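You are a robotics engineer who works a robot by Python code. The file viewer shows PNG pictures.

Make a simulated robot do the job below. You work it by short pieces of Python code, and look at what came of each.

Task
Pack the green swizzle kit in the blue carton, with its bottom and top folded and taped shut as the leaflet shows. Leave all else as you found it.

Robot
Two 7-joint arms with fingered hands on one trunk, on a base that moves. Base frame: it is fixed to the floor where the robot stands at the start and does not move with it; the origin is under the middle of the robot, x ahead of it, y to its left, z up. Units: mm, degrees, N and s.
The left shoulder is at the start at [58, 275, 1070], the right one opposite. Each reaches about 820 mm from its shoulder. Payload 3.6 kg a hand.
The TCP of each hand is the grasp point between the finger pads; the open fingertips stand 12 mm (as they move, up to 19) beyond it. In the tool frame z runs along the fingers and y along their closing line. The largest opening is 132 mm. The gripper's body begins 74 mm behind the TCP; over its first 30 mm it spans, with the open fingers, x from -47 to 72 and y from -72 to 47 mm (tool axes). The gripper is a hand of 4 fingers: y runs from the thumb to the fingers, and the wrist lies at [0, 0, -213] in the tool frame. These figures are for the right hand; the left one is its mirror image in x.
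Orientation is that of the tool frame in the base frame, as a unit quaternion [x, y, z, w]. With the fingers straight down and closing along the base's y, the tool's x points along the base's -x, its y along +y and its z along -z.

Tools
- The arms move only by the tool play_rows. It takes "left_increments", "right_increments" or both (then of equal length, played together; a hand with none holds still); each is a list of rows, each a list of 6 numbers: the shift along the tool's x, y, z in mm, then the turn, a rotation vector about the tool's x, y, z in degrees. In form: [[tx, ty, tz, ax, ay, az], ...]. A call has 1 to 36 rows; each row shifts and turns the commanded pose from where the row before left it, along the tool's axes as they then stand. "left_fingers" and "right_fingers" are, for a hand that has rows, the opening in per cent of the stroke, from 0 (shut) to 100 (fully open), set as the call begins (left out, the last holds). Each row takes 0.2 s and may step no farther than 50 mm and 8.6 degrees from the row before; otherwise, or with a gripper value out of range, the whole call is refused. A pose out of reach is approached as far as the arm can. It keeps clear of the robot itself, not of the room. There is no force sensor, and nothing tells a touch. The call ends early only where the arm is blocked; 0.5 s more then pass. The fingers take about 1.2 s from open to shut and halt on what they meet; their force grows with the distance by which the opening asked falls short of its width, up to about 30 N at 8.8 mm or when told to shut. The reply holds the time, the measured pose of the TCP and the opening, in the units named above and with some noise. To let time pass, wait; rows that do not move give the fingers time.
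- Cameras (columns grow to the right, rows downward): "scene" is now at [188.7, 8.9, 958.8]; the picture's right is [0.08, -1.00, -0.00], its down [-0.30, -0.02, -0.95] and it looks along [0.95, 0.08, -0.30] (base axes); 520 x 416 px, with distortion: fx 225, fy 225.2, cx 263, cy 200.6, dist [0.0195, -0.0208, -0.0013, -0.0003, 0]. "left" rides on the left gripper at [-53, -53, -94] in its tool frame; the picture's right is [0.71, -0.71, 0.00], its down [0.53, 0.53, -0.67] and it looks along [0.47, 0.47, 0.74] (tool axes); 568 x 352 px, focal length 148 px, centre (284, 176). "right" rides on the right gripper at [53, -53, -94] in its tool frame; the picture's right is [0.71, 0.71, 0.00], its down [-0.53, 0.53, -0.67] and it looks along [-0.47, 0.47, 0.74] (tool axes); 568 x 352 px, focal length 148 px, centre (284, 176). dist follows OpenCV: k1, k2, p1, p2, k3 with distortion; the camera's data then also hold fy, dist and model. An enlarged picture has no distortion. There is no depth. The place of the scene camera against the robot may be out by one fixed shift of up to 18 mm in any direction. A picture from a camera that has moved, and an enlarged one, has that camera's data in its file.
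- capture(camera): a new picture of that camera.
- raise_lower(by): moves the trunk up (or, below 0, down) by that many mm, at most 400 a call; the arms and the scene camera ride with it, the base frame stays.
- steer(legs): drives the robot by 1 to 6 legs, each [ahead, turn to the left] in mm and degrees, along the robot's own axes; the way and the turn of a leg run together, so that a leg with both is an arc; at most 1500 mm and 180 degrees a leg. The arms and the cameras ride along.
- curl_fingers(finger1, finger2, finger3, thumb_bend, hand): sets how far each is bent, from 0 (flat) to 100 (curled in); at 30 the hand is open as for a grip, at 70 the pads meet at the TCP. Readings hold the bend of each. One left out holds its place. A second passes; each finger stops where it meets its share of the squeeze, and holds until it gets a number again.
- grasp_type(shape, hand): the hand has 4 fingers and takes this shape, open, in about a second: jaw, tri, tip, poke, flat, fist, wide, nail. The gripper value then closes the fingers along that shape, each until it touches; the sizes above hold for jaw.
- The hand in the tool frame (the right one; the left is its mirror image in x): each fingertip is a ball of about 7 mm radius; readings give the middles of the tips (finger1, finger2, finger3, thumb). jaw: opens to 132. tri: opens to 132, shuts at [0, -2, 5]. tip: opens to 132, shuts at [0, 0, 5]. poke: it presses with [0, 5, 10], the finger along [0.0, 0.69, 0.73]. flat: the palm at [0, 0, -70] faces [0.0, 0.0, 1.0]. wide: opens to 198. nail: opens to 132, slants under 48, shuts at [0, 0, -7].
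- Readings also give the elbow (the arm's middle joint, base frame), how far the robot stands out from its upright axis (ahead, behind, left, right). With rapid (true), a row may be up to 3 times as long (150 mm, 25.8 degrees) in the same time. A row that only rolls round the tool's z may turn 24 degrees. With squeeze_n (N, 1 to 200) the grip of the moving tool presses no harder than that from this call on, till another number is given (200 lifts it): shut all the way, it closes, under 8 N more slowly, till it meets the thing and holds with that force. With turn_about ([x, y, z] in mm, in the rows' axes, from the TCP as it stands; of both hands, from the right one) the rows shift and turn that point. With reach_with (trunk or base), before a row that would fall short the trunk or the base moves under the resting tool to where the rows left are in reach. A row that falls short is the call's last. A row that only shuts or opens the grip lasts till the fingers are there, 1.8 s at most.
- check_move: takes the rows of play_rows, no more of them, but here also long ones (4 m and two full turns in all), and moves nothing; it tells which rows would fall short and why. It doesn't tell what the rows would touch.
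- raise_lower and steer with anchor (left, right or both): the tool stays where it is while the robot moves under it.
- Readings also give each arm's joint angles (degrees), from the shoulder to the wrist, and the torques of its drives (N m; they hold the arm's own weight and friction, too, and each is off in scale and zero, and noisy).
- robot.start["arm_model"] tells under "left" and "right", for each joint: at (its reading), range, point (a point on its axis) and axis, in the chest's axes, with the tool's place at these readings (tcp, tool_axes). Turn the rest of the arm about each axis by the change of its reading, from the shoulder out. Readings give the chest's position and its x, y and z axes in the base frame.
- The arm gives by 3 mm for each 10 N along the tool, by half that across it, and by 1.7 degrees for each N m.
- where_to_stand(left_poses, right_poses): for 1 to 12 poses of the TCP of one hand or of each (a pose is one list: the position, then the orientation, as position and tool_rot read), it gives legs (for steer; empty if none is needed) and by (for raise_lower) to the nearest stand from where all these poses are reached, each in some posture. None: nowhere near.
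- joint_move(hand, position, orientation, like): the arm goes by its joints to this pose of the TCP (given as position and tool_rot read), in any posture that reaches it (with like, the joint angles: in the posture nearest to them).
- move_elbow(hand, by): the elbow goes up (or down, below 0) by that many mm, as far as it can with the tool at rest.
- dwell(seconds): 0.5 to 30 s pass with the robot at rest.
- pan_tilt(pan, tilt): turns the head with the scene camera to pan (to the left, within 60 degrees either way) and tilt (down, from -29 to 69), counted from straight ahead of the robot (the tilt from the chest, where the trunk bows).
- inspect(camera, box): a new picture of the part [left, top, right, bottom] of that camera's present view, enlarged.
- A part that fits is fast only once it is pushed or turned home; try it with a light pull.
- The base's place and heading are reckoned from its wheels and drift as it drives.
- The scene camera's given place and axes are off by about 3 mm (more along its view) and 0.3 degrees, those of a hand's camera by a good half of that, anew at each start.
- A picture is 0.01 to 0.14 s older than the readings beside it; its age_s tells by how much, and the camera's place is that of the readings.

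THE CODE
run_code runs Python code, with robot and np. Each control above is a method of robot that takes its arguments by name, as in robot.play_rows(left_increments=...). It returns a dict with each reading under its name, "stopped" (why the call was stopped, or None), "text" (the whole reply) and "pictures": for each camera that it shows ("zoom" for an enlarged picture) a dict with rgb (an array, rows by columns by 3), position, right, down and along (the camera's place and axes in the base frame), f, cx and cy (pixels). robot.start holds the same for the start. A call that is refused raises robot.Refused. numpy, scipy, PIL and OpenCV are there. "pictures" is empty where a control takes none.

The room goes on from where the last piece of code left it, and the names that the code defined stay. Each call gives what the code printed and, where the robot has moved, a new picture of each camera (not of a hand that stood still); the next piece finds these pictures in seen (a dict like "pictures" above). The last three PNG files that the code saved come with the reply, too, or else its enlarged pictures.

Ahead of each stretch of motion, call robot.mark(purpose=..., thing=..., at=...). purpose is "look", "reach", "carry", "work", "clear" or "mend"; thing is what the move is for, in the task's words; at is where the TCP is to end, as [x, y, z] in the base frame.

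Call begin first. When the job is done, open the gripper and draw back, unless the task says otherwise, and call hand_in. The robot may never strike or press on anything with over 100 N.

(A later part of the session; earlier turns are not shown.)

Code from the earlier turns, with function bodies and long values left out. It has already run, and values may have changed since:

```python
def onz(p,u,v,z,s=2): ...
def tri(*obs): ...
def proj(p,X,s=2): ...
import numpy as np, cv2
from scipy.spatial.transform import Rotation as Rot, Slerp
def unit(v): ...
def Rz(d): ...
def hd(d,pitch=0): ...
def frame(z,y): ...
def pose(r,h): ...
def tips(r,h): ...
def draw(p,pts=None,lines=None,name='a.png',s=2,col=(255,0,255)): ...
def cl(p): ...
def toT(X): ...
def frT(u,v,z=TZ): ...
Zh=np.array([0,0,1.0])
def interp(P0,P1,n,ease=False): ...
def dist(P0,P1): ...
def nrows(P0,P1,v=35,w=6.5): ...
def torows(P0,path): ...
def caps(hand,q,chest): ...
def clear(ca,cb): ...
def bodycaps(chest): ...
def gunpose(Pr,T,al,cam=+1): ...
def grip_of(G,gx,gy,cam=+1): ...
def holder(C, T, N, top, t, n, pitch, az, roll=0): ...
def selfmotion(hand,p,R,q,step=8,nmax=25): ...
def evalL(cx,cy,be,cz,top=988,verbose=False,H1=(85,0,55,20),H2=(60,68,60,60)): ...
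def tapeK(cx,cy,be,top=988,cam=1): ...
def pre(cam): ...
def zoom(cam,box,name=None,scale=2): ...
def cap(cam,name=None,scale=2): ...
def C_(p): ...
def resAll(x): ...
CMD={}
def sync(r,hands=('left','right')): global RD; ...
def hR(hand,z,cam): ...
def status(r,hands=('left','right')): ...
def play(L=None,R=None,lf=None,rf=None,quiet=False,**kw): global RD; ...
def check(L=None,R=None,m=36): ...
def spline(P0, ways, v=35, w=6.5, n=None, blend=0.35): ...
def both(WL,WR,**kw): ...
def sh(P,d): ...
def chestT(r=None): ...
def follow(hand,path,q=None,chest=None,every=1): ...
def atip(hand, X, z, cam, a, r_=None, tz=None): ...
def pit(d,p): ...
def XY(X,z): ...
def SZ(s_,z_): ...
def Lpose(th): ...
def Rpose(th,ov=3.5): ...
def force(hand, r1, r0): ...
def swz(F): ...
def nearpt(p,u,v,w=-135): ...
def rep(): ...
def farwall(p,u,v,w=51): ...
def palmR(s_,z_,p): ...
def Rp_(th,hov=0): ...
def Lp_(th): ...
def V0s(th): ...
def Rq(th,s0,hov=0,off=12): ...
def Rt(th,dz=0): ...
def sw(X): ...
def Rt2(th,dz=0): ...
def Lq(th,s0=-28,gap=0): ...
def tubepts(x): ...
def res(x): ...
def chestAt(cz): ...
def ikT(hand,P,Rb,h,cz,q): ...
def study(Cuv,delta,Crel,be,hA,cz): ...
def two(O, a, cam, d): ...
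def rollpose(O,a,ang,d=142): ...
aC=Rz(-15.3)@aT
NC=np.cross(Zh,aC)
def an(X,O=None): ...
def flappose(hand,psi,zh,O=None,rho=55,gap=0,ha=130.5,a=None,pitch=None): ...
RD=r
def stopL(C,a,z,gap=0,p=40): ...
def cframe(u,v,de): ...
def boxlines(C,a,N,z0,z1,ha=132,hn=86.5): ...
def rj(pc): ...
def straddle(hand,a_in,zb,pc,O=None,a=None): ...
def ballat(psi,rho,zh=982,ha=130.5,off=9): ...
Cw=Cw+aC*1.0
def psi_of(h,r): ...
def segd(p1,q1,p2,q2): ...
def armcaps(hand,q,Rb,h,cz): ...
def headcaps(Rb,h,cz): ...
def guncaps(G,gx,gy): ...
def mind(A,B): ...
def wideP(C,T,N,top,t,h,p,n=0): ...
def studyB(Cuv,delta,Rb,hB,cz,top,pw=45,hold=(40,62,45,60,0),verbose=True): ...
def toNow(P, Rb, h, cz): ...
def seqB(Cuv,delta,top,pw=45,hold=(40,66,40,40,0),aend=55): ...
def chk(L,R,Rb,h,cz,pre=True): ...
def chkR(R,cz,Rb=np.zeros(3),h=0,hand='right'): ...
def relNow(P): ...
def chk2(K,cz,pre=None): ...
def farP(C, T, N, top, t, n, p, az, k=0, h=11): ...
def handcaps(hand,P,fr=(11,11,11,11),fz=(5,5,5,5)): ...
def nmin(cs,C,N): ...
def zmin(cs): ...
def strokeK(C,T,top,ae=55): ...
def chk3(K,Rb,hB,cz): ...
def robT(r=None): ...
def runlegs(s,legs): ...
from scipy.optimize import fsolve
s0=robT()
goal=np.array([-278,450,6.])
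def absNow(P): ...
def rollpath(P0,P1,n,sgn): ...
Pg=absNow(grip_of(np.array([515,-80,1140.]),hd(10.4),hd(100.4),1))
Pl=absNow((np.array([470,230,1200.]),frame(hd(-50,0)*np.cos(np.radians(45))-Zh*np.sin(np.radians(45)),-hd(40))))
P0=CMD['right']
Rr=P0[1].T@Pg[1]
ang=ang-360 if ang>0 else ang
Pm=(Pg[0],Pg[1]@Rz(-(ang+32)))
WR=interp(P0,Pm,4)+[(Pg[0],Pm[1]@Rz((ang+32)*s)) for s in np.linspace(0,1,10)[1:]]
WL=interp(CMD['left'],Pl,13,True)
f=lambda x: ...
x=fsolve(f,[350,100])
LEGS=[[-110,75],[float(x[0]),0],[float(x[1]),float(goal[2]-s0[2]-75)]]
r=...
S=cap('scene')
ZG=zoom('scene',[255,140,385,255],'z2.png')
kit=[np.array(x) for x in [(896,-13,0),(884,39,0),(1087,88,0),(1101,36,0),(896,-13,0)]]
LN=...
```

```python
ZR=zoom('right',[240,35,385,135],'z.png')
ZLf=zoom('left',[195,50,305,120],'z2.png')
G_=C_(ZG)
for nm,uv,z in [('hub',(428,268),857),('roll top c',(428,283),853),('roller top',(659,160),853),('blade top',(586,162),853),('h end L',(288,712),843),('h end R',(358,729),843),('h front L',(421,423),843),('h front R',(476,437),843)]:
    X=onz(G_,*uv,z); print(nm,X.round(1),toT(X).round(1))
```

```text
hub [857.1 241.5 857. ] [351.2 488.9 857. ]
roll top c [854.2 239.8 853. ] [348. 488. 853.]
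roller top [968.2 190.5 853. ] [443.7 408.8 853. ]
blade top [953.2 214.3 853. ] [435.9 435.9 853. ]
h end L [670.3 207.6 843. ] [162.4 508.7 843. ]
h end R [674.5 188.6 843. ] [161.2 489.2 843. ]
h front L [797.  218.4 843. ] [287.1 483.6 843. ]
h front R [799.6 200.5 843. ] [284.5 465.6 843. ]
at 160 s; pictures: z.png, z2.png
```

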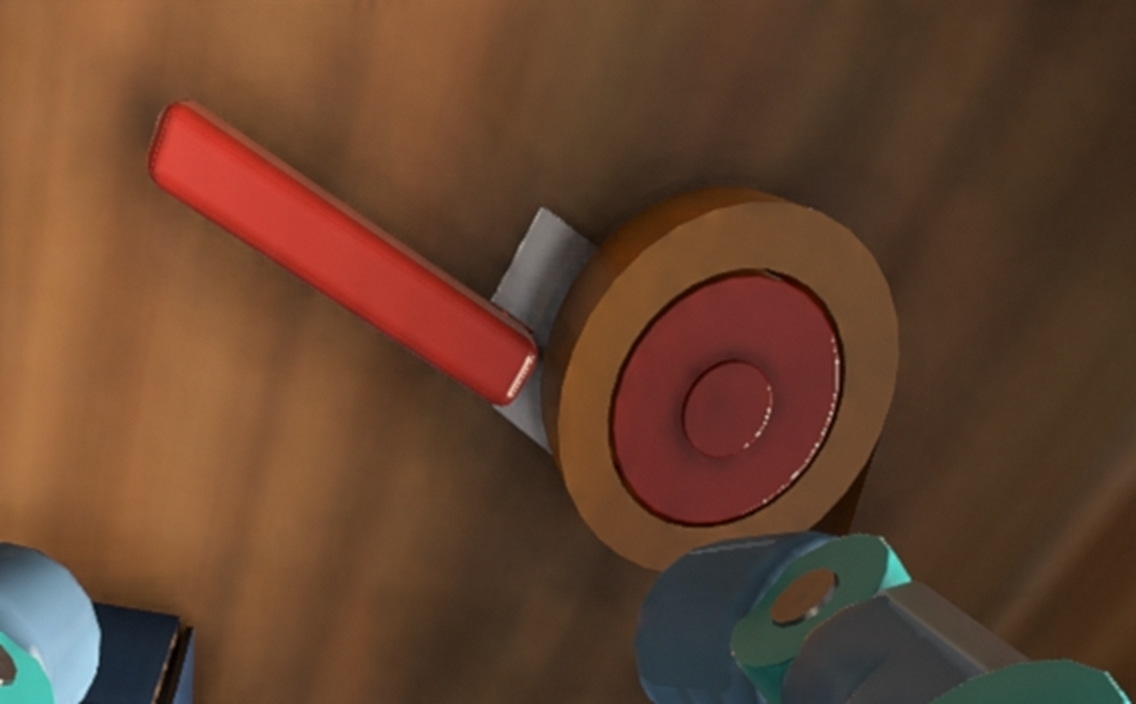

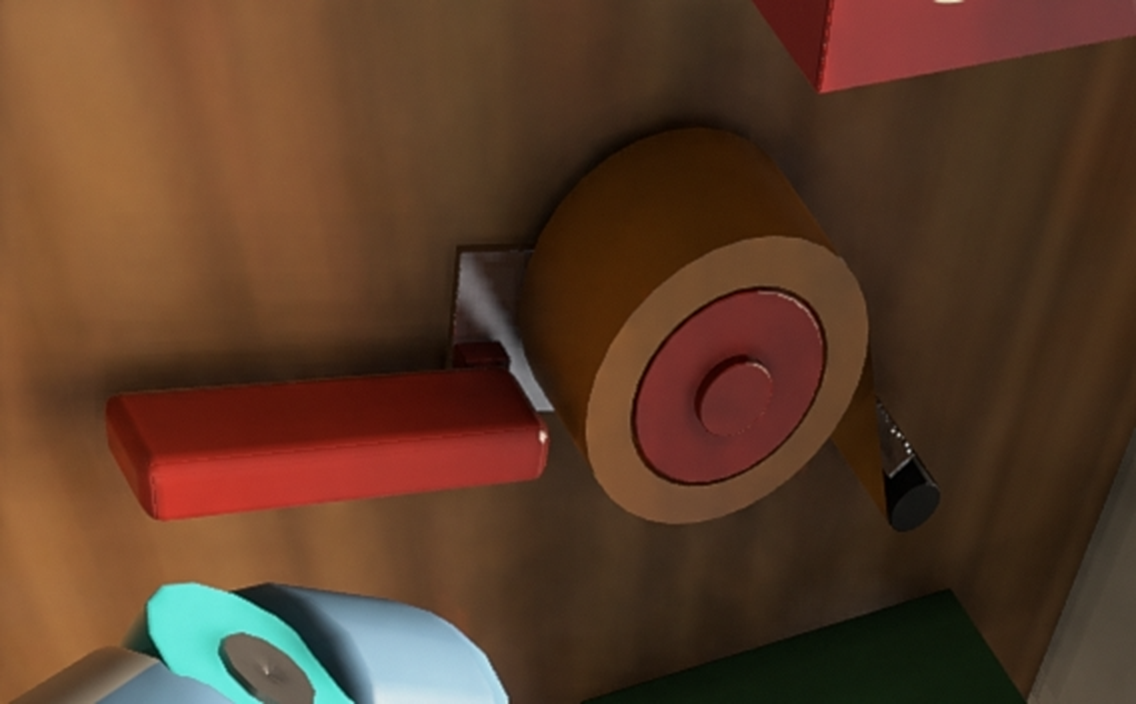

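```python
R_=C_(ZR);L_=C_(ZLf)
hub,e=tri((G_,428,268),(R_,728,408),(L_,736,398)); print('hub',hub.round(1),e)
rol,e=tri((G_,659,160),(L_,913,505)); print('roller',rol.round(1),e)
he,e=tri((G_,325,716),(R_,166,140),(L_,156,490)); print('h end',he.round(1),e)
hf,e=tri((G_,447,429),(R_,519,378),(L_,543,455)); print('h front',hf.round(1),e)
gx=unit(XY(hf-he,0)); gy=np.cross(Zh,gx); print('heading',np.degrees(np.arctan2(gx[1],gx[0])))
Hc=(he+hf)/2
for nm,X in [('hub',hub),('roller',rol),('blade',onz(G_,586,162,rol[2]))]: print(nm,round((X-Hc)@gx,1),round((X-Hc)@gy,1),X[2].round(1))
def gunlines(Hc,gx,gy,nz):
    # Hc: handle centre; nz: from the plate toward the open side
    w=lambda a,b,c:Hc+a*gx+b*gy+c*nz; t=np.linspace(0,2*np.pi,25); L=[]
    for c in (15,-15): L.append([w(a,b,c) for a,b in [(-64,-10.5),(64,-10.5),(64,10.5),(-64,10.5),(-64,-10.5)]])
    for c in (24,-24):
        L.append([w(123+54*np.cos(x),27+54*np.sin(x),c) for x in t]); L.append([w(230+12*np.cos(x),-34+12*np.sin(x),c) for x in t])
    L.append([w(218,-8.5,24),w(218,-8.5,-24)])
    return L
GL=gunlines(XY(Hc,828),gx,gy,Zh)
draw(G_,lines=GL,name='a.png');draw(R_,lines=GL,name='b.png');draw(L_,lines=GL,name='c.png');print(Hc,toT(Hc))
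```

```text
hub [858.3 241.1 856.5] [0.8, 2.2, 2.1]
roller [963.7 190.  855.4] [0.4, 0.4]
h end [676.1 198.4 839.9] [0.4, 1.6, 1.8]
h front [799.7 209.1 842.7] [1.3, 2.2, 1.9]
heading 4.92274656722201
hub 123.1 26.8 856.5
roller 223.8 -33.1 855.4
blade 211.7 -8.3 855.4
[737.9 203.8 841.3] [226.3 486.  841.3]
at 160 s; pictures: a.png, b.png, c.png
```

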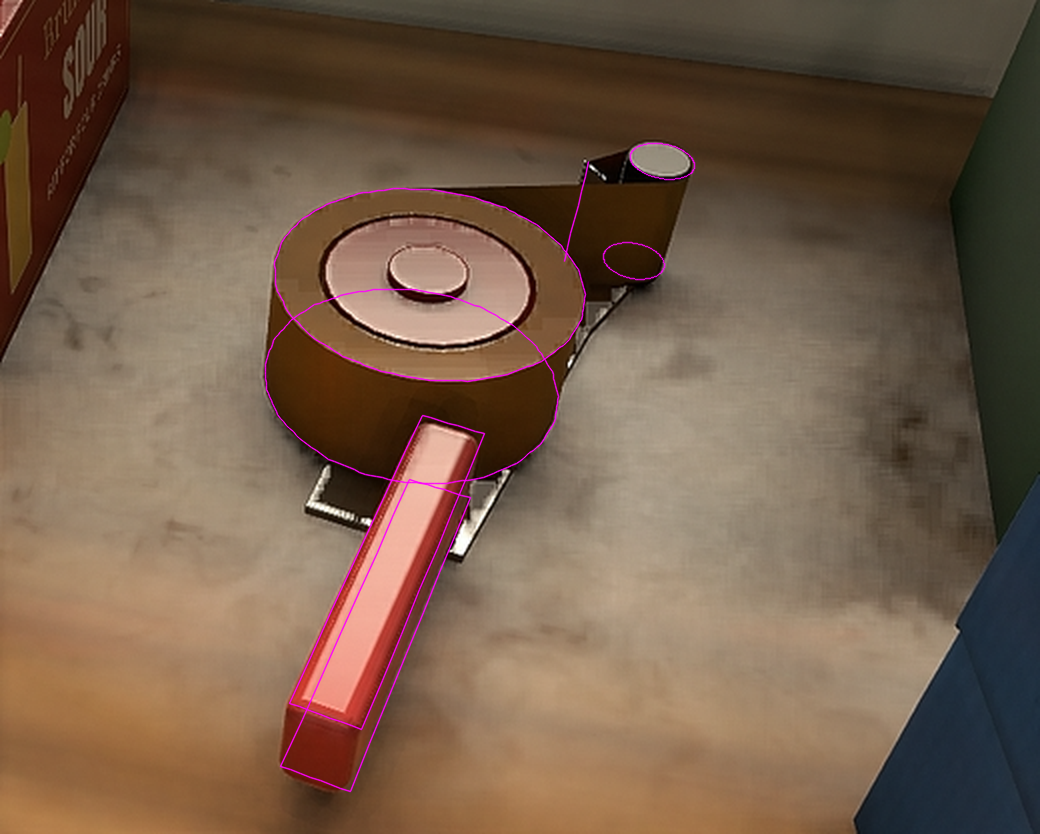

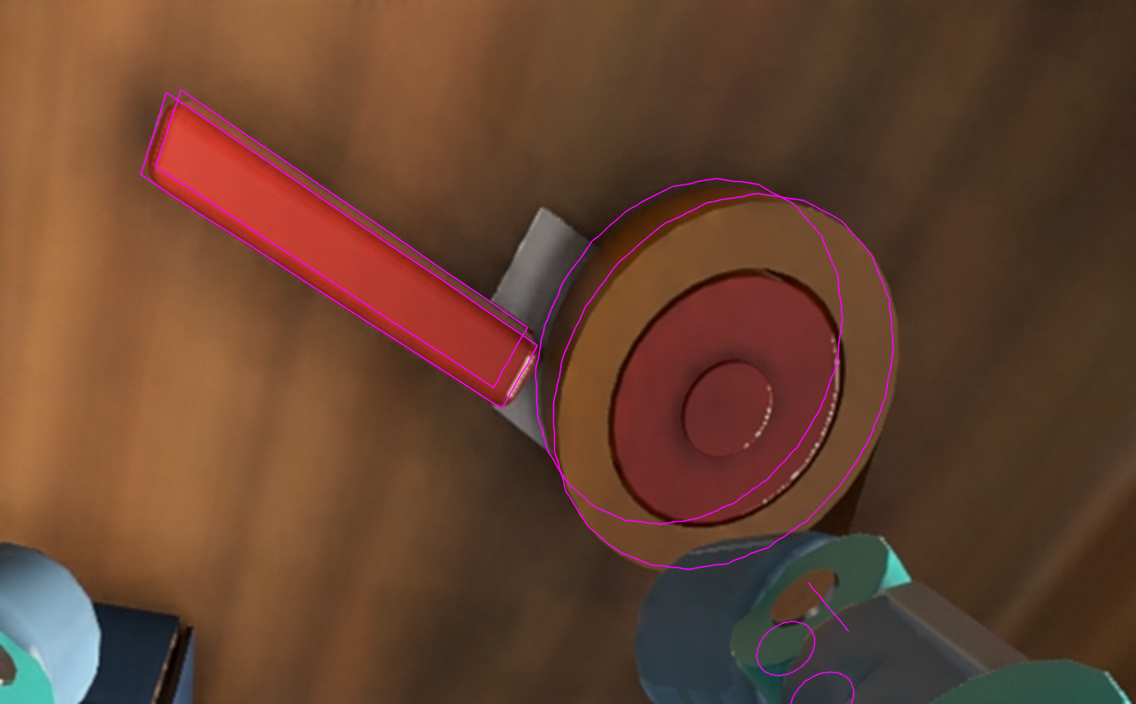

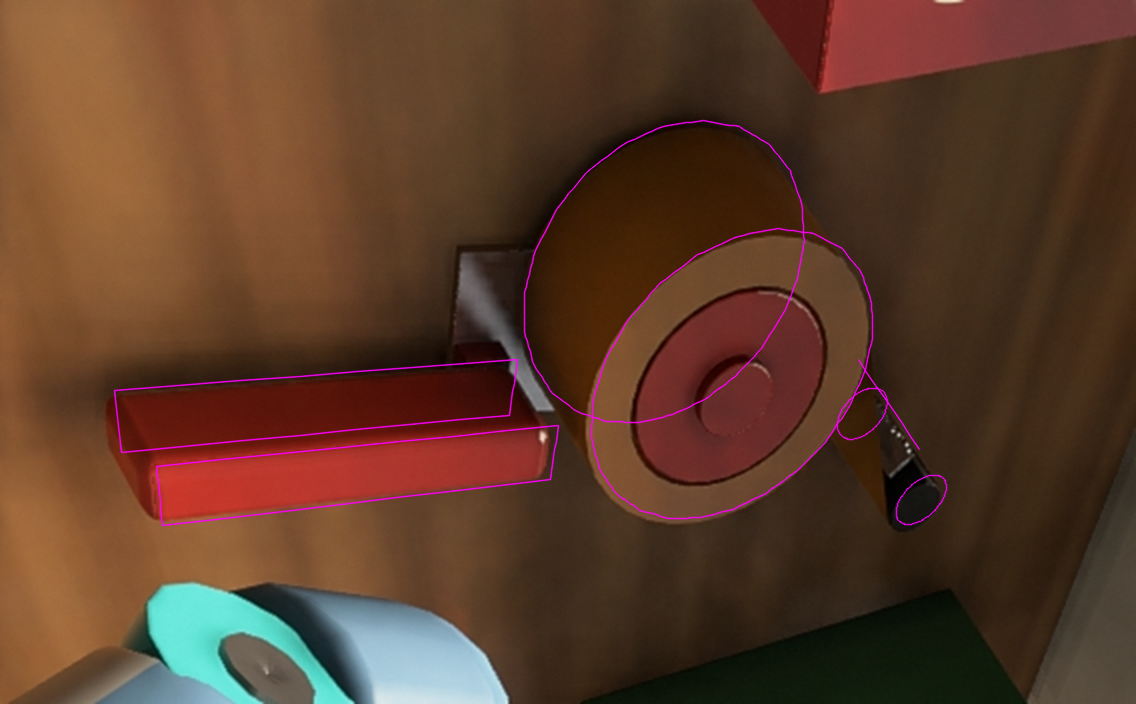

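```python
Hc0=XY(Hc,828); gx0=gx.copy(); gy0=gy.copy()
GOFF=17
G=grip_of(Hc0+GOFF*gx0+Zh*1.5,gx0,gy0,1)
robot.mark(purpose='reach',thing='tape gun handle',at=[float(x) for x in G[0]])
r=robot.raise_lower(by=-125); sync(r); print(r['stopped'],RD['chest position'],pose(RD,'right')[0])
W=spline(CMD['right'],[sh(G,[0,0,62])],v=30)
check(R=W+[G])
r=play(R=W,rf=50)
ZR=zoom('right',[150,20,420,220],None)
draw(C_(ZR),lines=gunlines(Hc0,gx0,gy0,Zh),name='a.png')
ZG=zoom('scene',[255,90,405,215],None)
draw(C_(ZG),lines=gunlines(Hc0,gx0,gy0,Zh),pts=list(tips(RD,'right')),name='b.png');
```

```text
None [253.6, 56.0, 1232.3] [ 756.8  183.7 1016.5]
every row is in reach (6 rows)
t=163.6 stopped=None
 right p=[757.4 204.3 889. ] err=[ 2.5 -0.9 -2.5] rot=[ 0.1 -0.2  0.1] w=64.5 q=[ 79.  19. -86.  61. -93.  73. -59.]
     tq=[13.73, 6.09, 4.32, -0.05, -0.08, -0.04, 0.04]
at 164 s; pictures: scene, right, left, a.png, b.png
```

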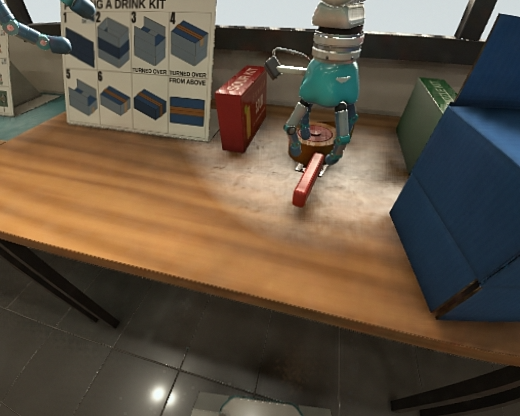

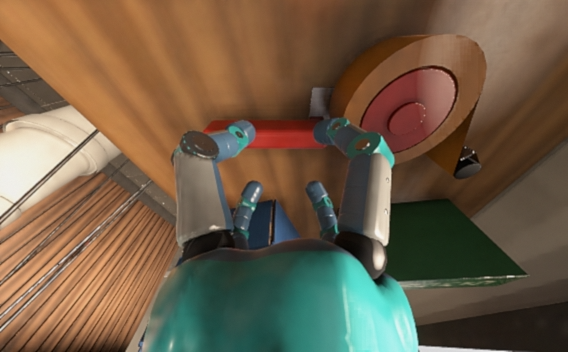

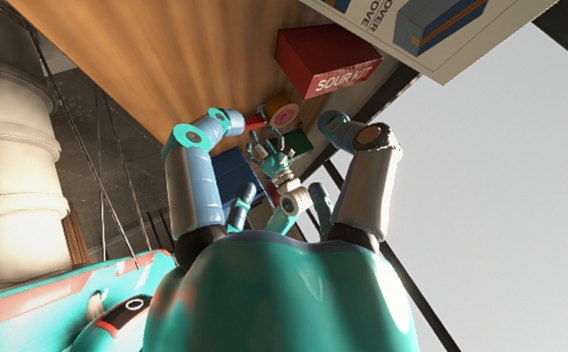

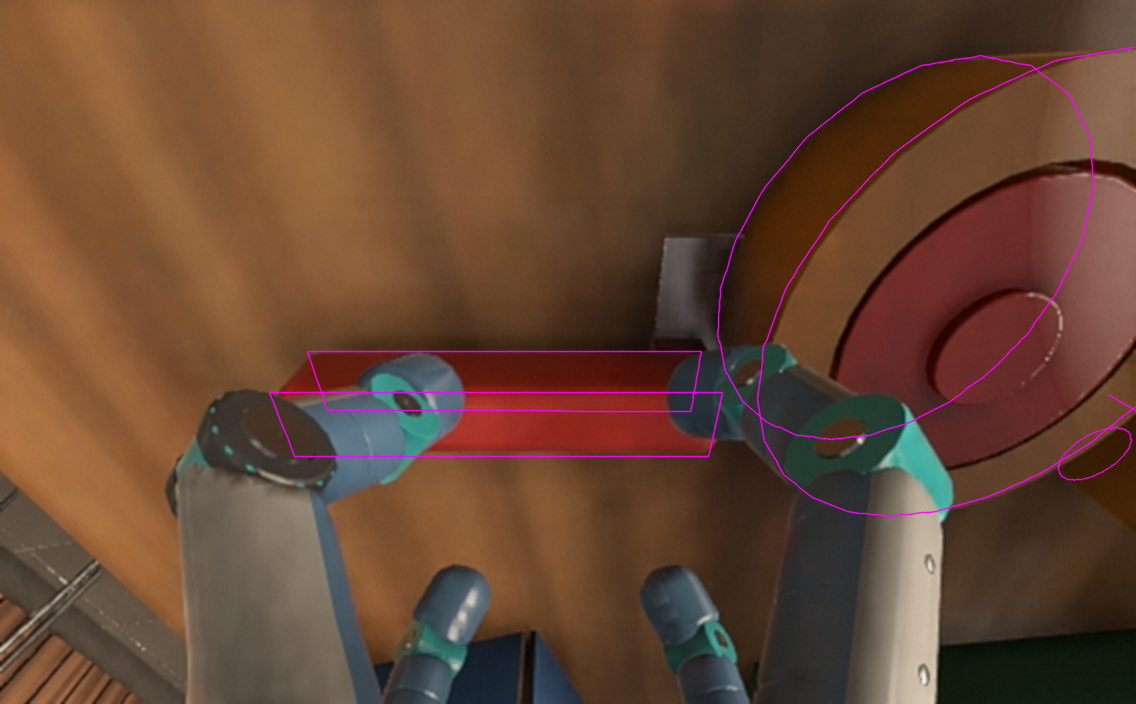

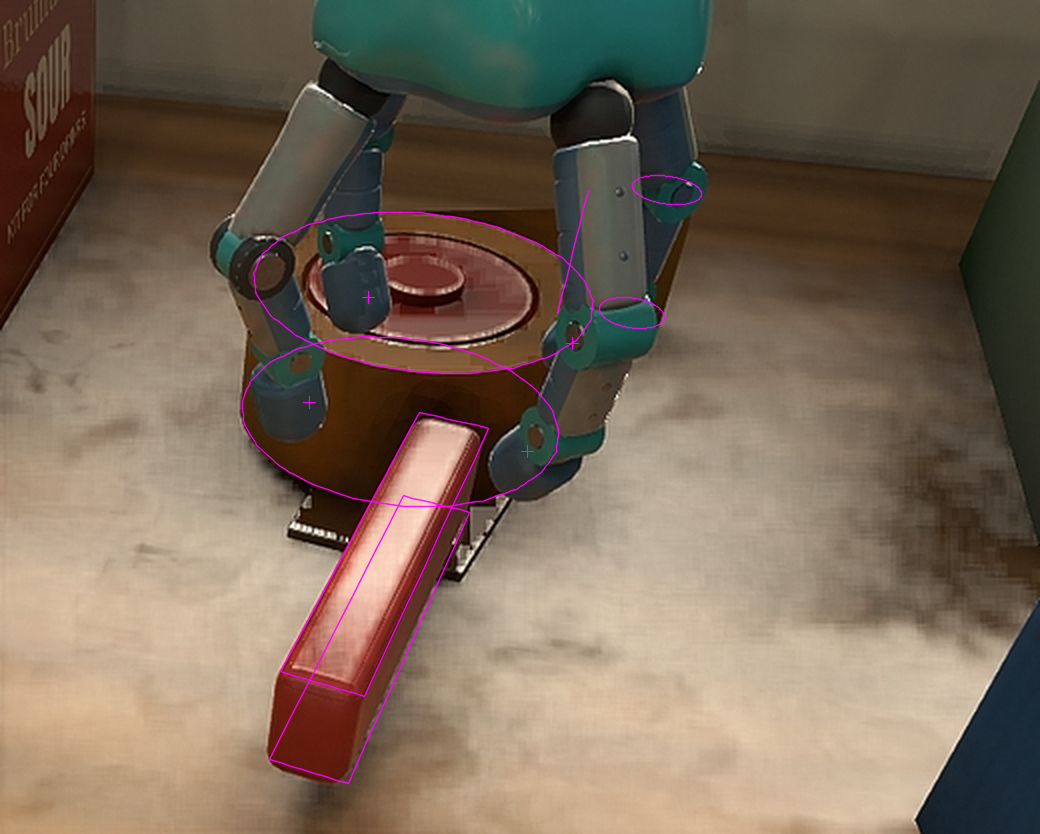

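```python
G=grip_of(Hc0+(GOFF-1)*gx0+Zh*4,gx0,gy0,1)
r=play(R=interp(CMD['right'],G,4,True))
def gunrel(X): return np.array([(X-Hc0)@gx0,(X-Hc0)@gy0,X[2]])
print(np.array([gunrel(x) for x in tips(RD,'right')]).round(1))
tq0=np.array(RD['right_joint torques'])
r=play(R=[G],rf=0)
print(np.array([gunrel(x) for x in tips(RD,'right')]).round(1),RD['right_bend'])
ZR=zoom('right',[150,20,568,280],None)
draw(C_(ZR),lines=gunlines(Hc0,gx0,gy0,Zh),name='a.png')
ZG=zoom('scene',[255,110,385,215],None)
draw(C_(ZG),lines=gunlines(Hc0,gx0,gy0,Zh),pts=list(tips(RD,'right')),name='b.png');
```

```text
t=164.9 stopped=None
 right p=[754.7 204.  831.2] err=[ 0.8 -1.1 -0.8] rot=[-0.1 -0.3  0.2] w=65.3 q=[ 74.  14. -88.  53. -95.  68. -63.]
     tq=[13.59, 4.34, 3.76, -0.25, -0.03, -0.01, 0.02]
[[ 45.1  26.2 827. ]
 [ 45.7 -28.8 825.2]
 [-11.2 -28.8 825.7]
 [-11.3  26.6 825.9]]
t=167.3 stopped=None
 right p=[753.6 205.5 830.3] err=[-0.3  0.4 -1.7] rot=[-0.2 -0.2  0.1] w=29.4 q=[ 74.  14. -88.  52. -95.  69. -63.]
     tq=[14.28, 5.07, 4.6, 0.26, 0.15, -0.16, -0.02]
[[ 29.8  15.  826.9]
 [ 31.2 -13.9 825. ]
 [  1.8 -14.4 825. ]
 [  2.   13.6 825.4]] [62.0, 61.0, 62.0, 61.0]
at 167 s; pictures: scene, right, a.png, b.png
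```

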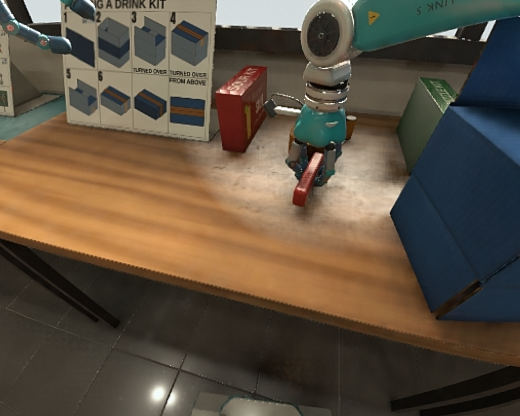

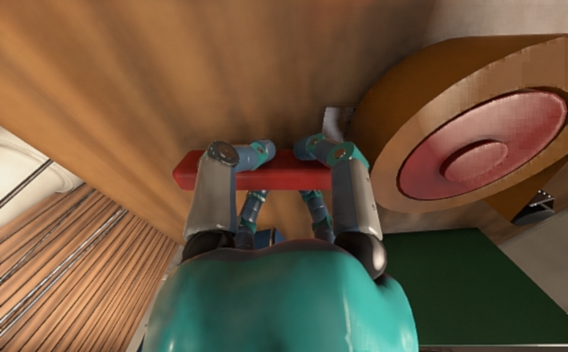

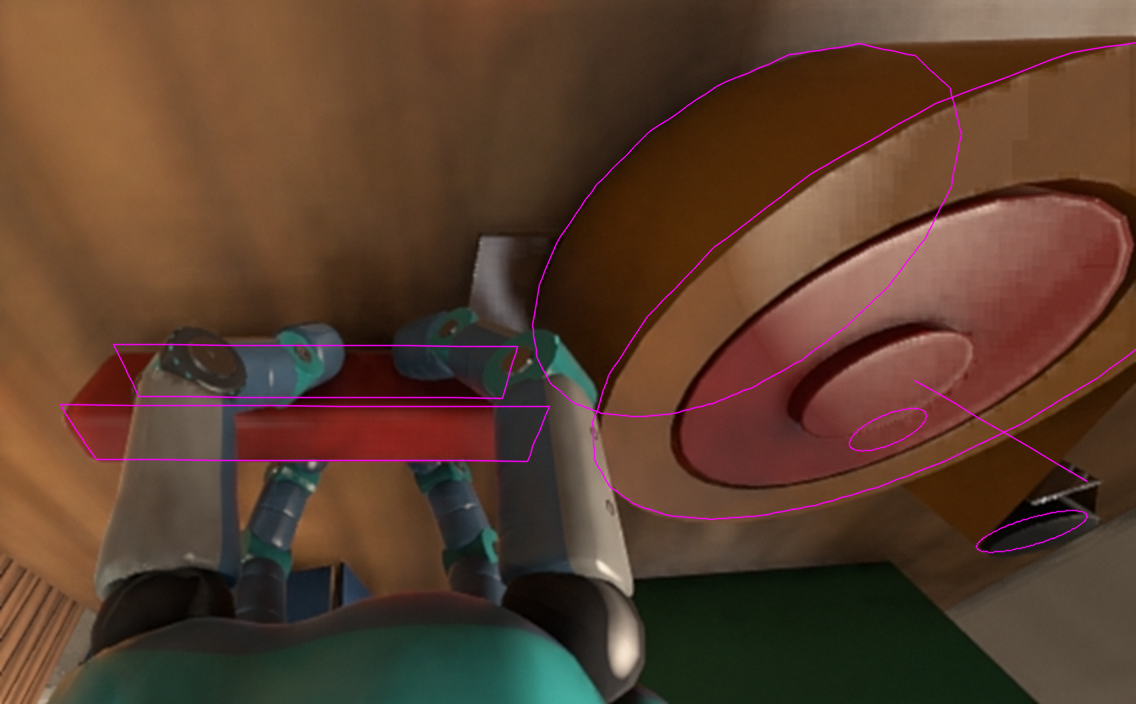

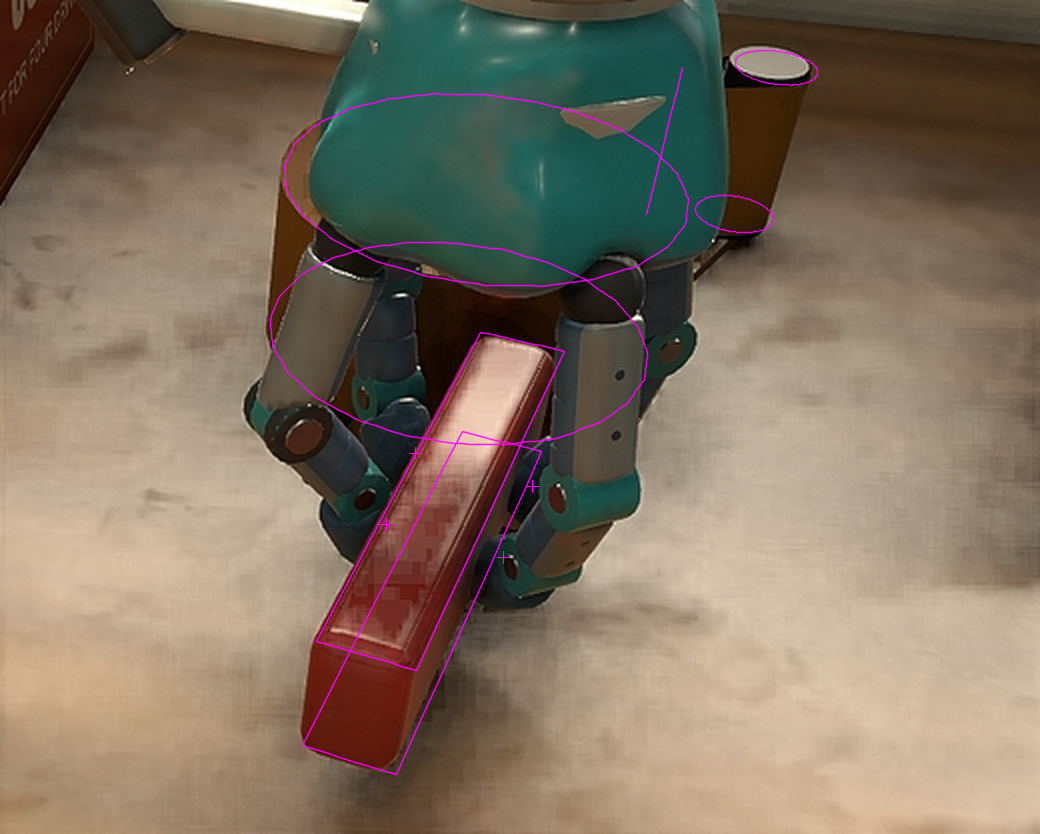

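```python
BOXG=[330,20,568,240]
REF=zoom('right',BOXG,'a.png'); REFfull=cap('right')
pG,RG=pose(RD,'right')
GUN_IN_HAND=(RG.T@(Hc0-pG),RG.T@np.array([gx0,gy0,Zh]).T); print(GUN_IN_HAND)
robot.mark(purpose='carry',thing='tape gun',at=[float(x) for x in G[0]+Zh*40])
r=play(R=interp(G,sh(G,[0,0,40]),4,True))
print(RD['right_bend'],np.array(RD['right_joint torques'])-tq0)
Z=zoom('right',BOXG,'b.png')
ZG=zoom('scene',[255,90,385,215],'c.png')
```

```text
(array([-11.4, -10.9,   2.2]), array([[ 0.7,  0.7,  0. ],
       [ 0.7, -0.7,  0. ],
       [ 0. , -0. , -1. ]]))
t=169.4 stopped=None
 right p=[754.5 204.9 871.8] err=[ 0.6 -0.2 -0.2] rot=[0.1 0.  0.1] w=29.5 q=[ 78.  18. -86.  60. -93.  72. -60.]
     tq=[15.72, 6.22, 4.96, -0.03, -0.33, -0.15, 0.04]
[62.0, 61.0, 62.0, 61.0] [ 2.1  1.9  1.2  0.2 -0.3 -0.1  0. ]
at 169 s; pictures: scene, right, a.png, b.png, c.png
```

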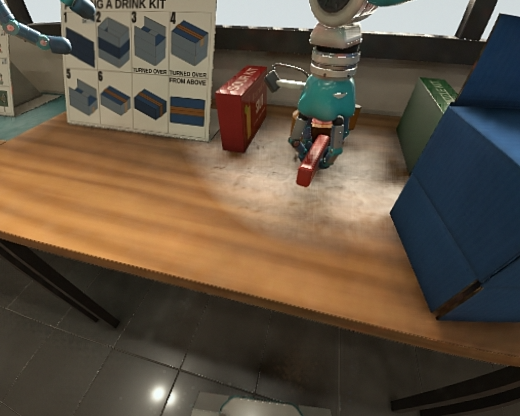

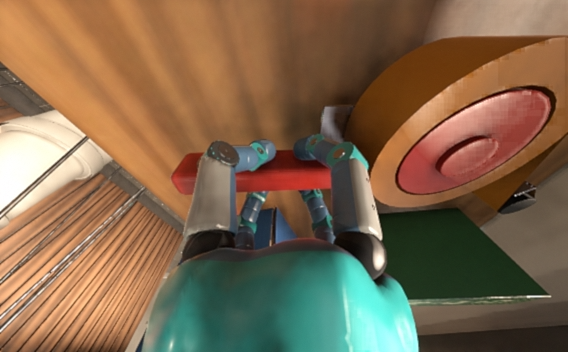

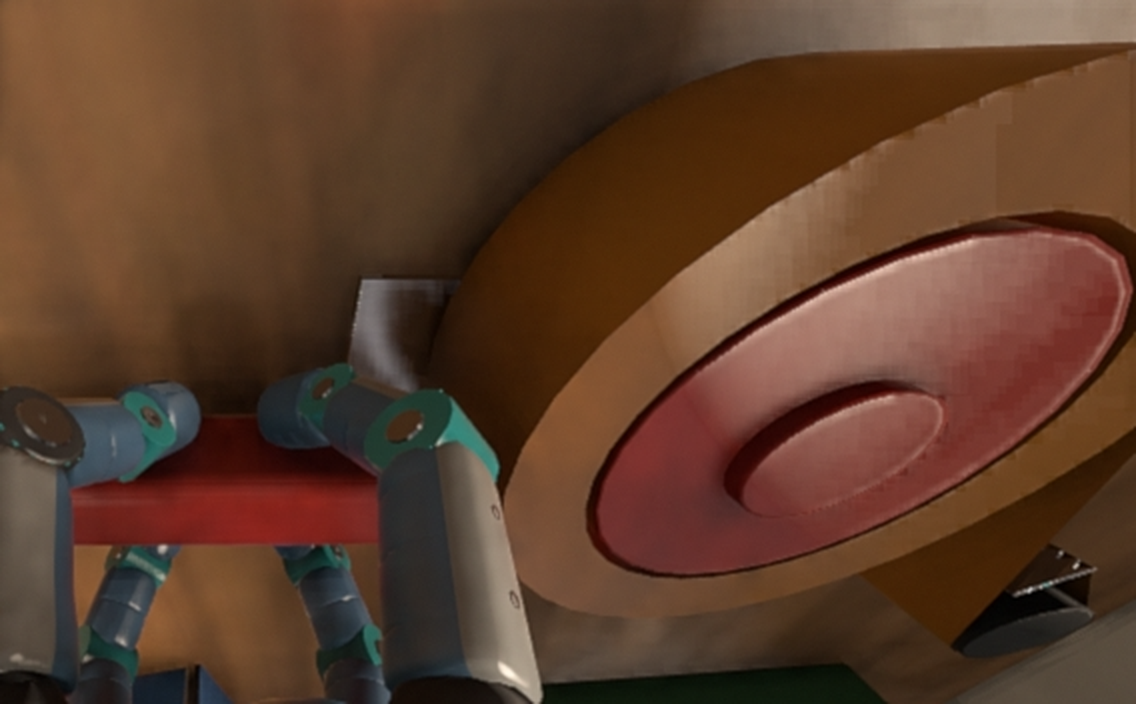

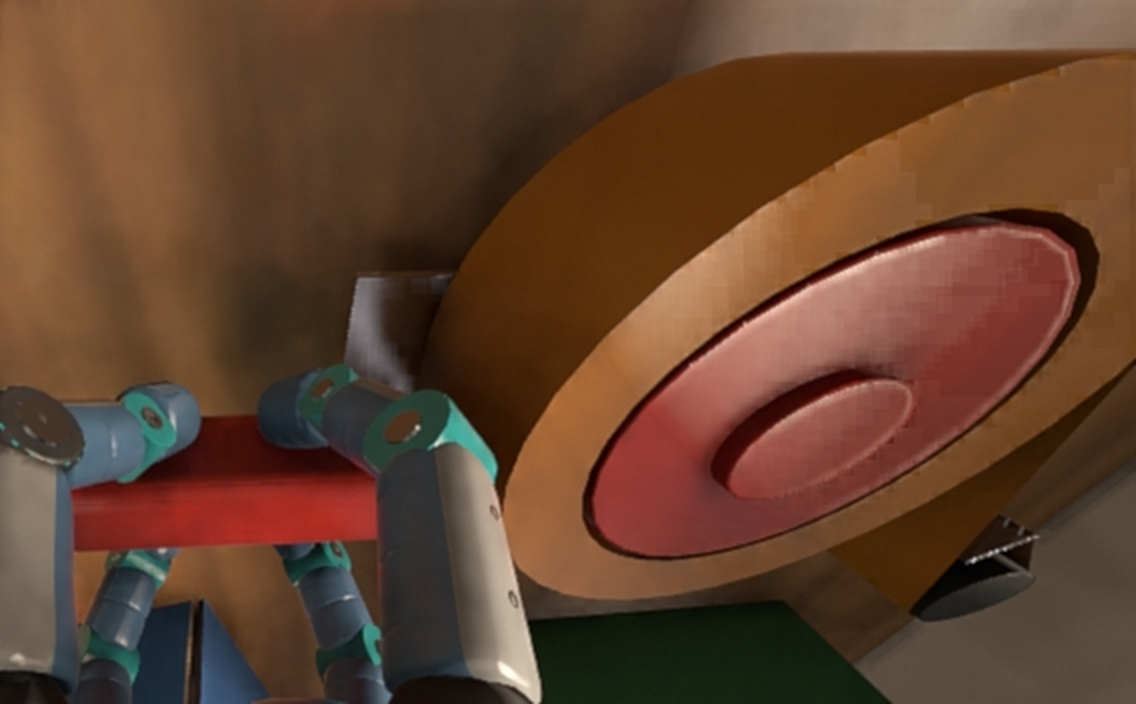

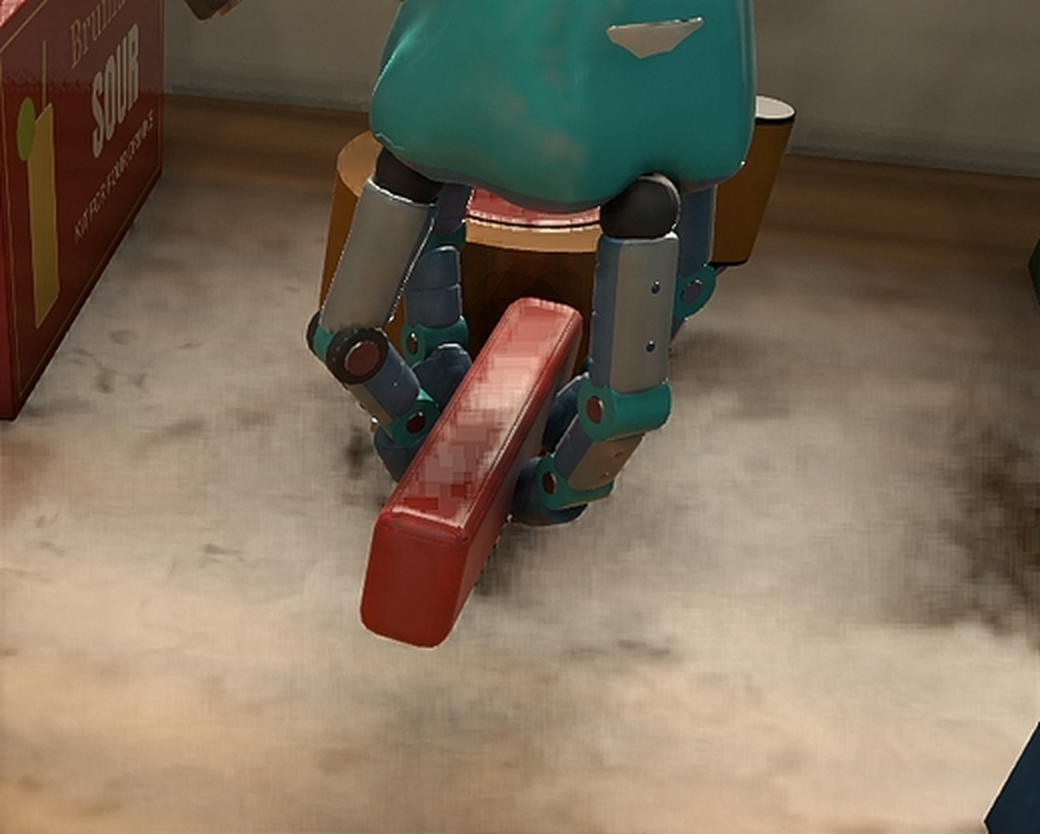

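```python
from scipy.optimize import least_squares
REFc=C_(REF)
R0g=np.array([gx0,gy0,Zh]).T
GM={}
for nm,uv,z in [('hub',(842,453),856.5),('roller',(1027,631),854),('blade',(1093,568),853),('plate',(361,280),802.5)]:
    GM[nm]=R0g.T@(onz(REFc,*uv,z)-Hc0); print(nm,GM[nm].round(1))
def gunfit(pic,obs,extra=None,wt=3.0):
    p,R=pose(RD,'right'); pc=C_(pic)
    g=np.array([16,0,-2.5]); gh=GUN_IN_HAND[0]+GUN_IN_HAND[1]@g
    def model(x):
        Rg=GUN_IN_HAND[1]@Rot.from_rotvec(np.radians(x[:3])).as_matrix(); return gh+GUN_IN_HAND[1]@x[3:]-Rg@g,Rg
    def res(x):
        o,Rg=model(x); e=[]
        for k,uv in obs.items(): e+=list((proj(pc,p+R@(o+Rg@GM[k]))[0]-uv)/2)
        return np.r_[e,x[:3]*0.05,x[3:]*wt/2]
    s=least_squares(res,np.zeros(6)); print('rot about gx,gy,nz',s.x[:3].round(1),'shift',s.x[3:].round(1),'res',s.fun[:-6].round(1))
    return model(s.x)
GH=gunfit(Z,{'hub':(818,438),'roller':(975,595),'blade':(1037,535),'plate':(357,274)})
```

```text
hub [124.9  28.3  28.5]
roller [230.  -31.9  26. ]
blade [218.3  -7.1  25. ]
plate [ 48.8  40.1 -25.5]
rot about gx,gy,nz [ 1.4  2.8 -0.1] shift [-0.9 -0.6 -0.7] res [ 1.2 -0.2  0.3 -0.1 -0.7  0.1 -0.1  0.3]
at 169 s; pictures: none, as the robot has not moved
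```

```python
def gunP(Pr,T,al,GHx=None,yaw=0):
    # hand pose that puts the middle of the roller at Pr, gun in the vertical plane of T, leaning al
    o,Rg=GH if GHx is None else GHx
    a=np.radians(al); gx=-(np.cos(a)*Zh+np.sin(a)*T); gy=-np.cos(a)*T+np.sin(a)*Zh
    Rw=np.array([gx,gy,np.cross(gx,gy)]).T; R=Rw@Rg.T
    return (Pr-R@(o+Rg@ROL),R)
ROL=np.array([229.,-32.5,1.0])
def rollerAt(P,GHx=None):
    o,Rg=GH if GHx is None else GHx; return P[0]+P[1]@(o+Rg@ROL)
hB=-21; s=robT(); turn=hB-s[2]; print(s,turn)
Tw=-aC
Pst=gunP(XY(Cw-185*Tw,1105),Tw,0)
x,y,h=RD['robot x, y, heading']; cR=np.array([x,y,0])
Ptr=(cR+Rz(-turn)@(Pst[0]-cR),Rz(-turn)@Pst[1]); print(relNow(Ptr)[0])
robot.mark(purpose='carry',thing='tape gun',at=[float(x) for x in Pst[0]])
r=robot.raise_lower(by=155); sync(r); print(r['stopped'],RD['chest position'],pose(RD,'right')[0],RD['time'])
W=spline(CMD['right'],[Ptr],v=35,w=7.5); print(len(W),dist(CMD['right'],Ptr))
print(np.array([toT(rollerAt(P)) for P in W]).round(0)[::2])
check(R=W)
```

```text
[-281.8  480.6    7.2] -28.24
[ 599.4 -300.  1317.6]
None [252.7, 54.6, 1388.6] [ 753.9  205.5 1023.8] 171.7
20 (np.float64(385.45257507817513), np.float64(143.42385255753717))
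[[ 441.  382. 1012.]
 [ 433.  334. 1015.]
 [ 419.  296. 1016.]
 [ 402.  267. 1015.]
 [ 384.  248. 1016.]
 [ 366.  239. 1019.]
 [ 350.  239. 1027.]
 [ 337.  247. 1040.]
 [ 330.  260. 1061.]
 [ 329.  277. 1088.]]
every row is in reach (20 rows)
at 172 s; pictures: scene, right, left
```

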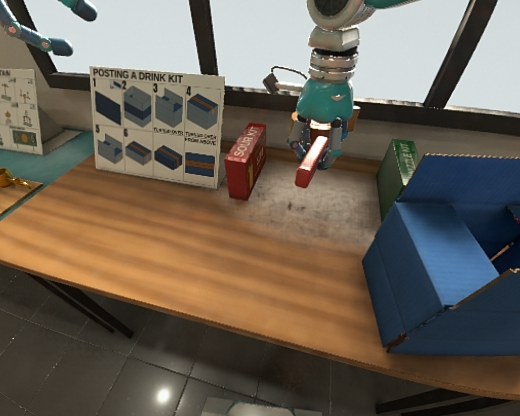

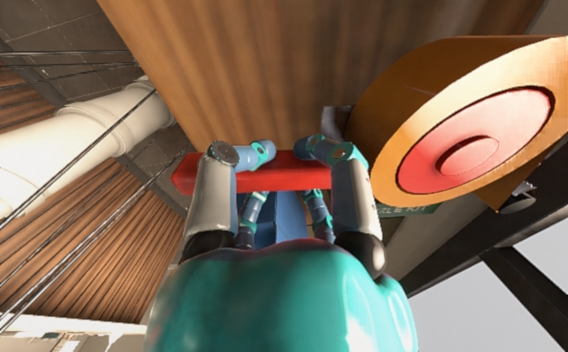

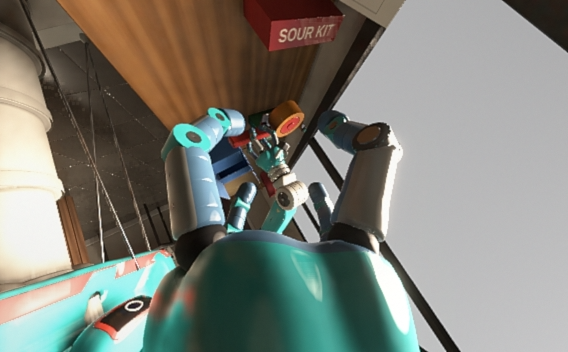

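```python
r=play(R=W)
if not r['stopped']:
    r=robot.steer(legs=[[0,float(turn)]]); sync(r); print(r['stopped'],robT(),RD['time'])
Z=zoom('right',BOXG,'b.png')
S=cap('scene')
draw(C_(S),lines=[[frT(0,0),frT(0,1229),frT(615,1229),frT(615,0),frT(0,0)]]+boxlines(Cw,aC,NC,883,985)+boxlines(Cw,aC,NC,799,1069)[:2],name='a.png');
```

```text
t=176.8 stopped=None
 right p=[ 918.9   20.9 1319.8] err=[-2.1  0.7  2.2] rot=[-0.1 -0.2 -0.1] w=28.9 q=[ 47.  77. -52. 105. -42.  -6.  -9.]
     tq=[11.77, 13.31, 7.76, 0.65, -0.14, -0.65, -0.03]
None [-281.3  500.4  -20.8] 179.2
at 179 s; pictures: scene, right, left, b.png, a.png
```

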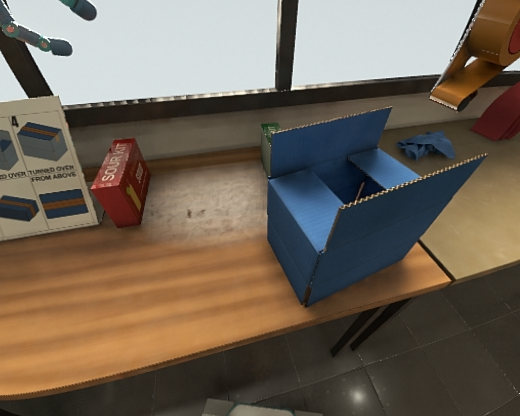

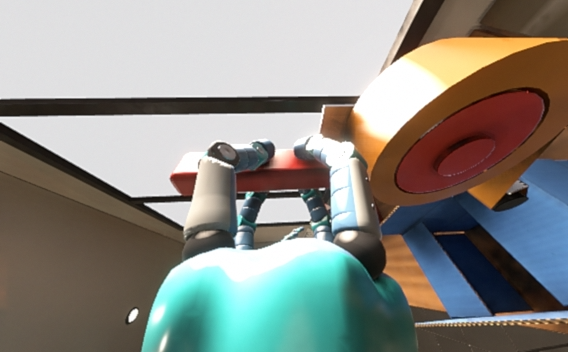

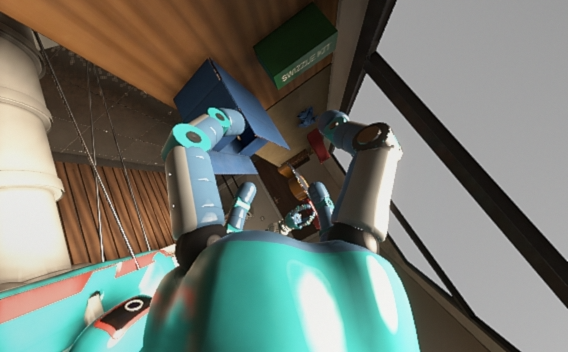

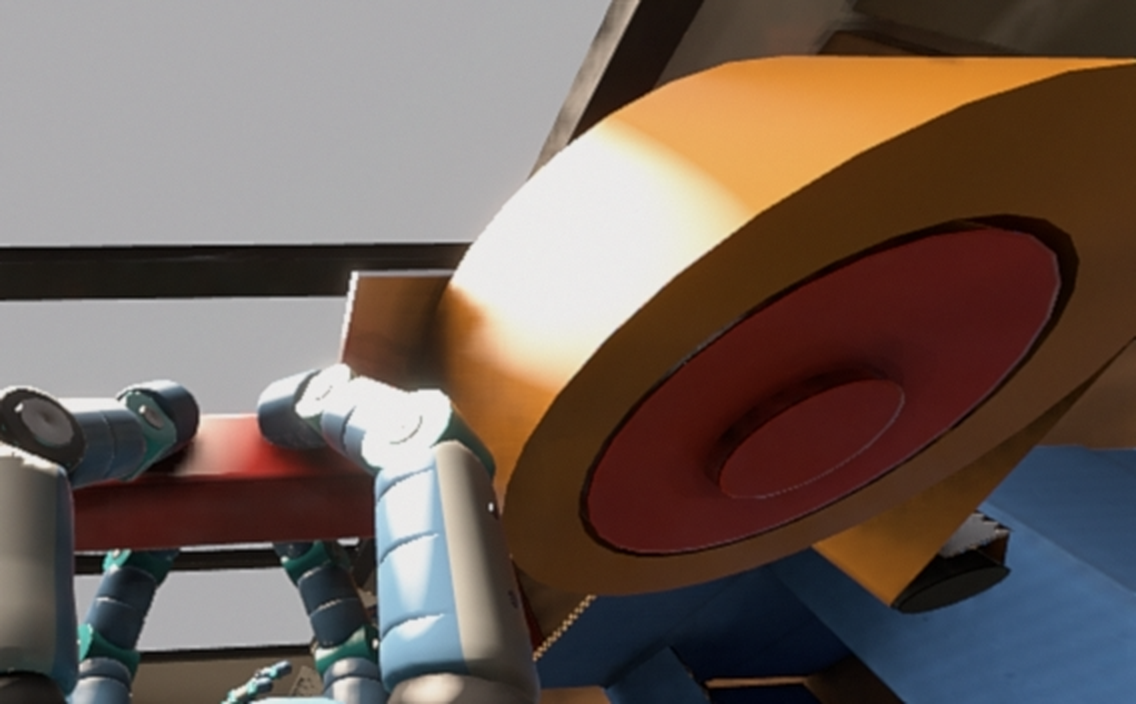

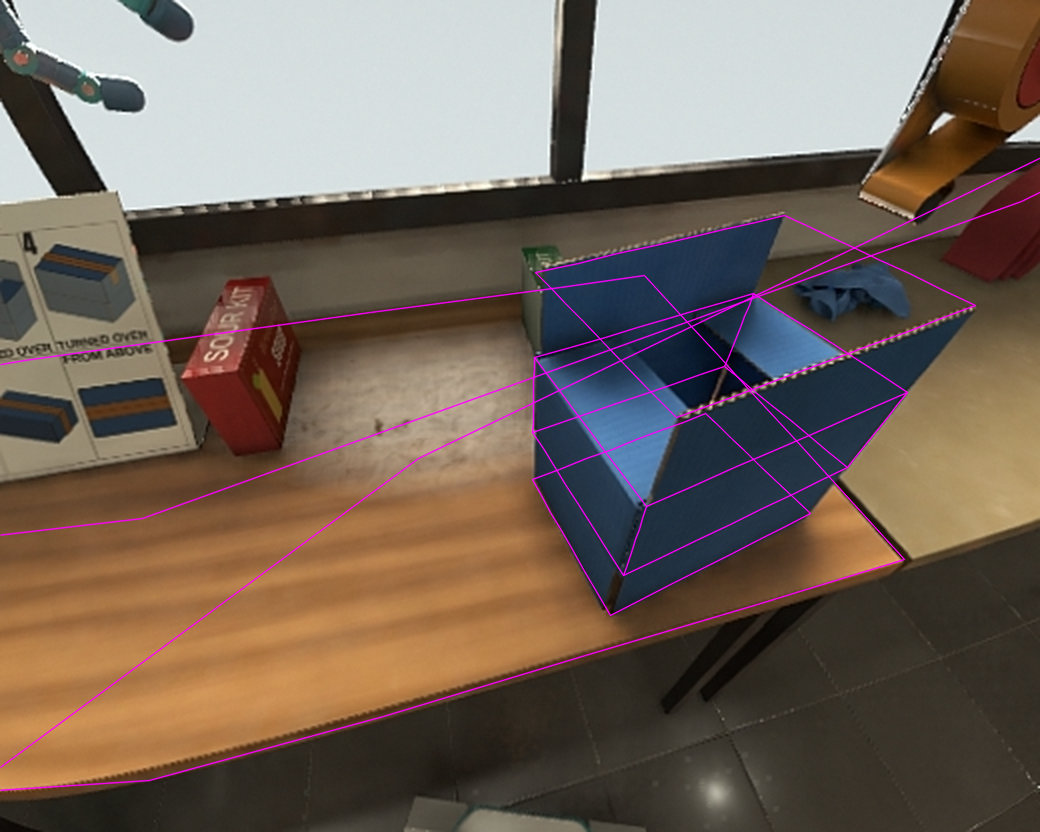

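```python
GH=gunfit(Z,{'hub':(812,438),'roller':(950,588),'blade':(1008,530),'plate':(354,272)})
ZC=zoom('scene',[250,95,500,315],'z.png')
ZG=zoom('scene',[410,0,520,120],None)
def gunNow(GHx=None):
    o,Rg=GH if GHx is None else GHx; p,R=pose(RD,'right'); Rw=R@Rg
    return gunlines(p+R@o,Rw[:,0],Rw[:,1],Rw[:,2])
draw(C_(ZG),lines=gunNow(),name='a.png')
ZLf=zoom('left',[160,45,340,215],None)
draw(C_(ZLf),lines=gunNow()+boxlines(Cw,aC,NC,883,985)+boxlines(Cw,aC,NC,799,1069)[:2],name='b.png');
```

```text
rot about gx,gy,nz [ 2.   4.1 -0.7] shift [-0.6  0.7 -0. ] res [-0.4  0.   0.  -0.4  0.2 -0.   0.9  0.9]
at 179 s; pictures: z.png, a.png, b.png
```

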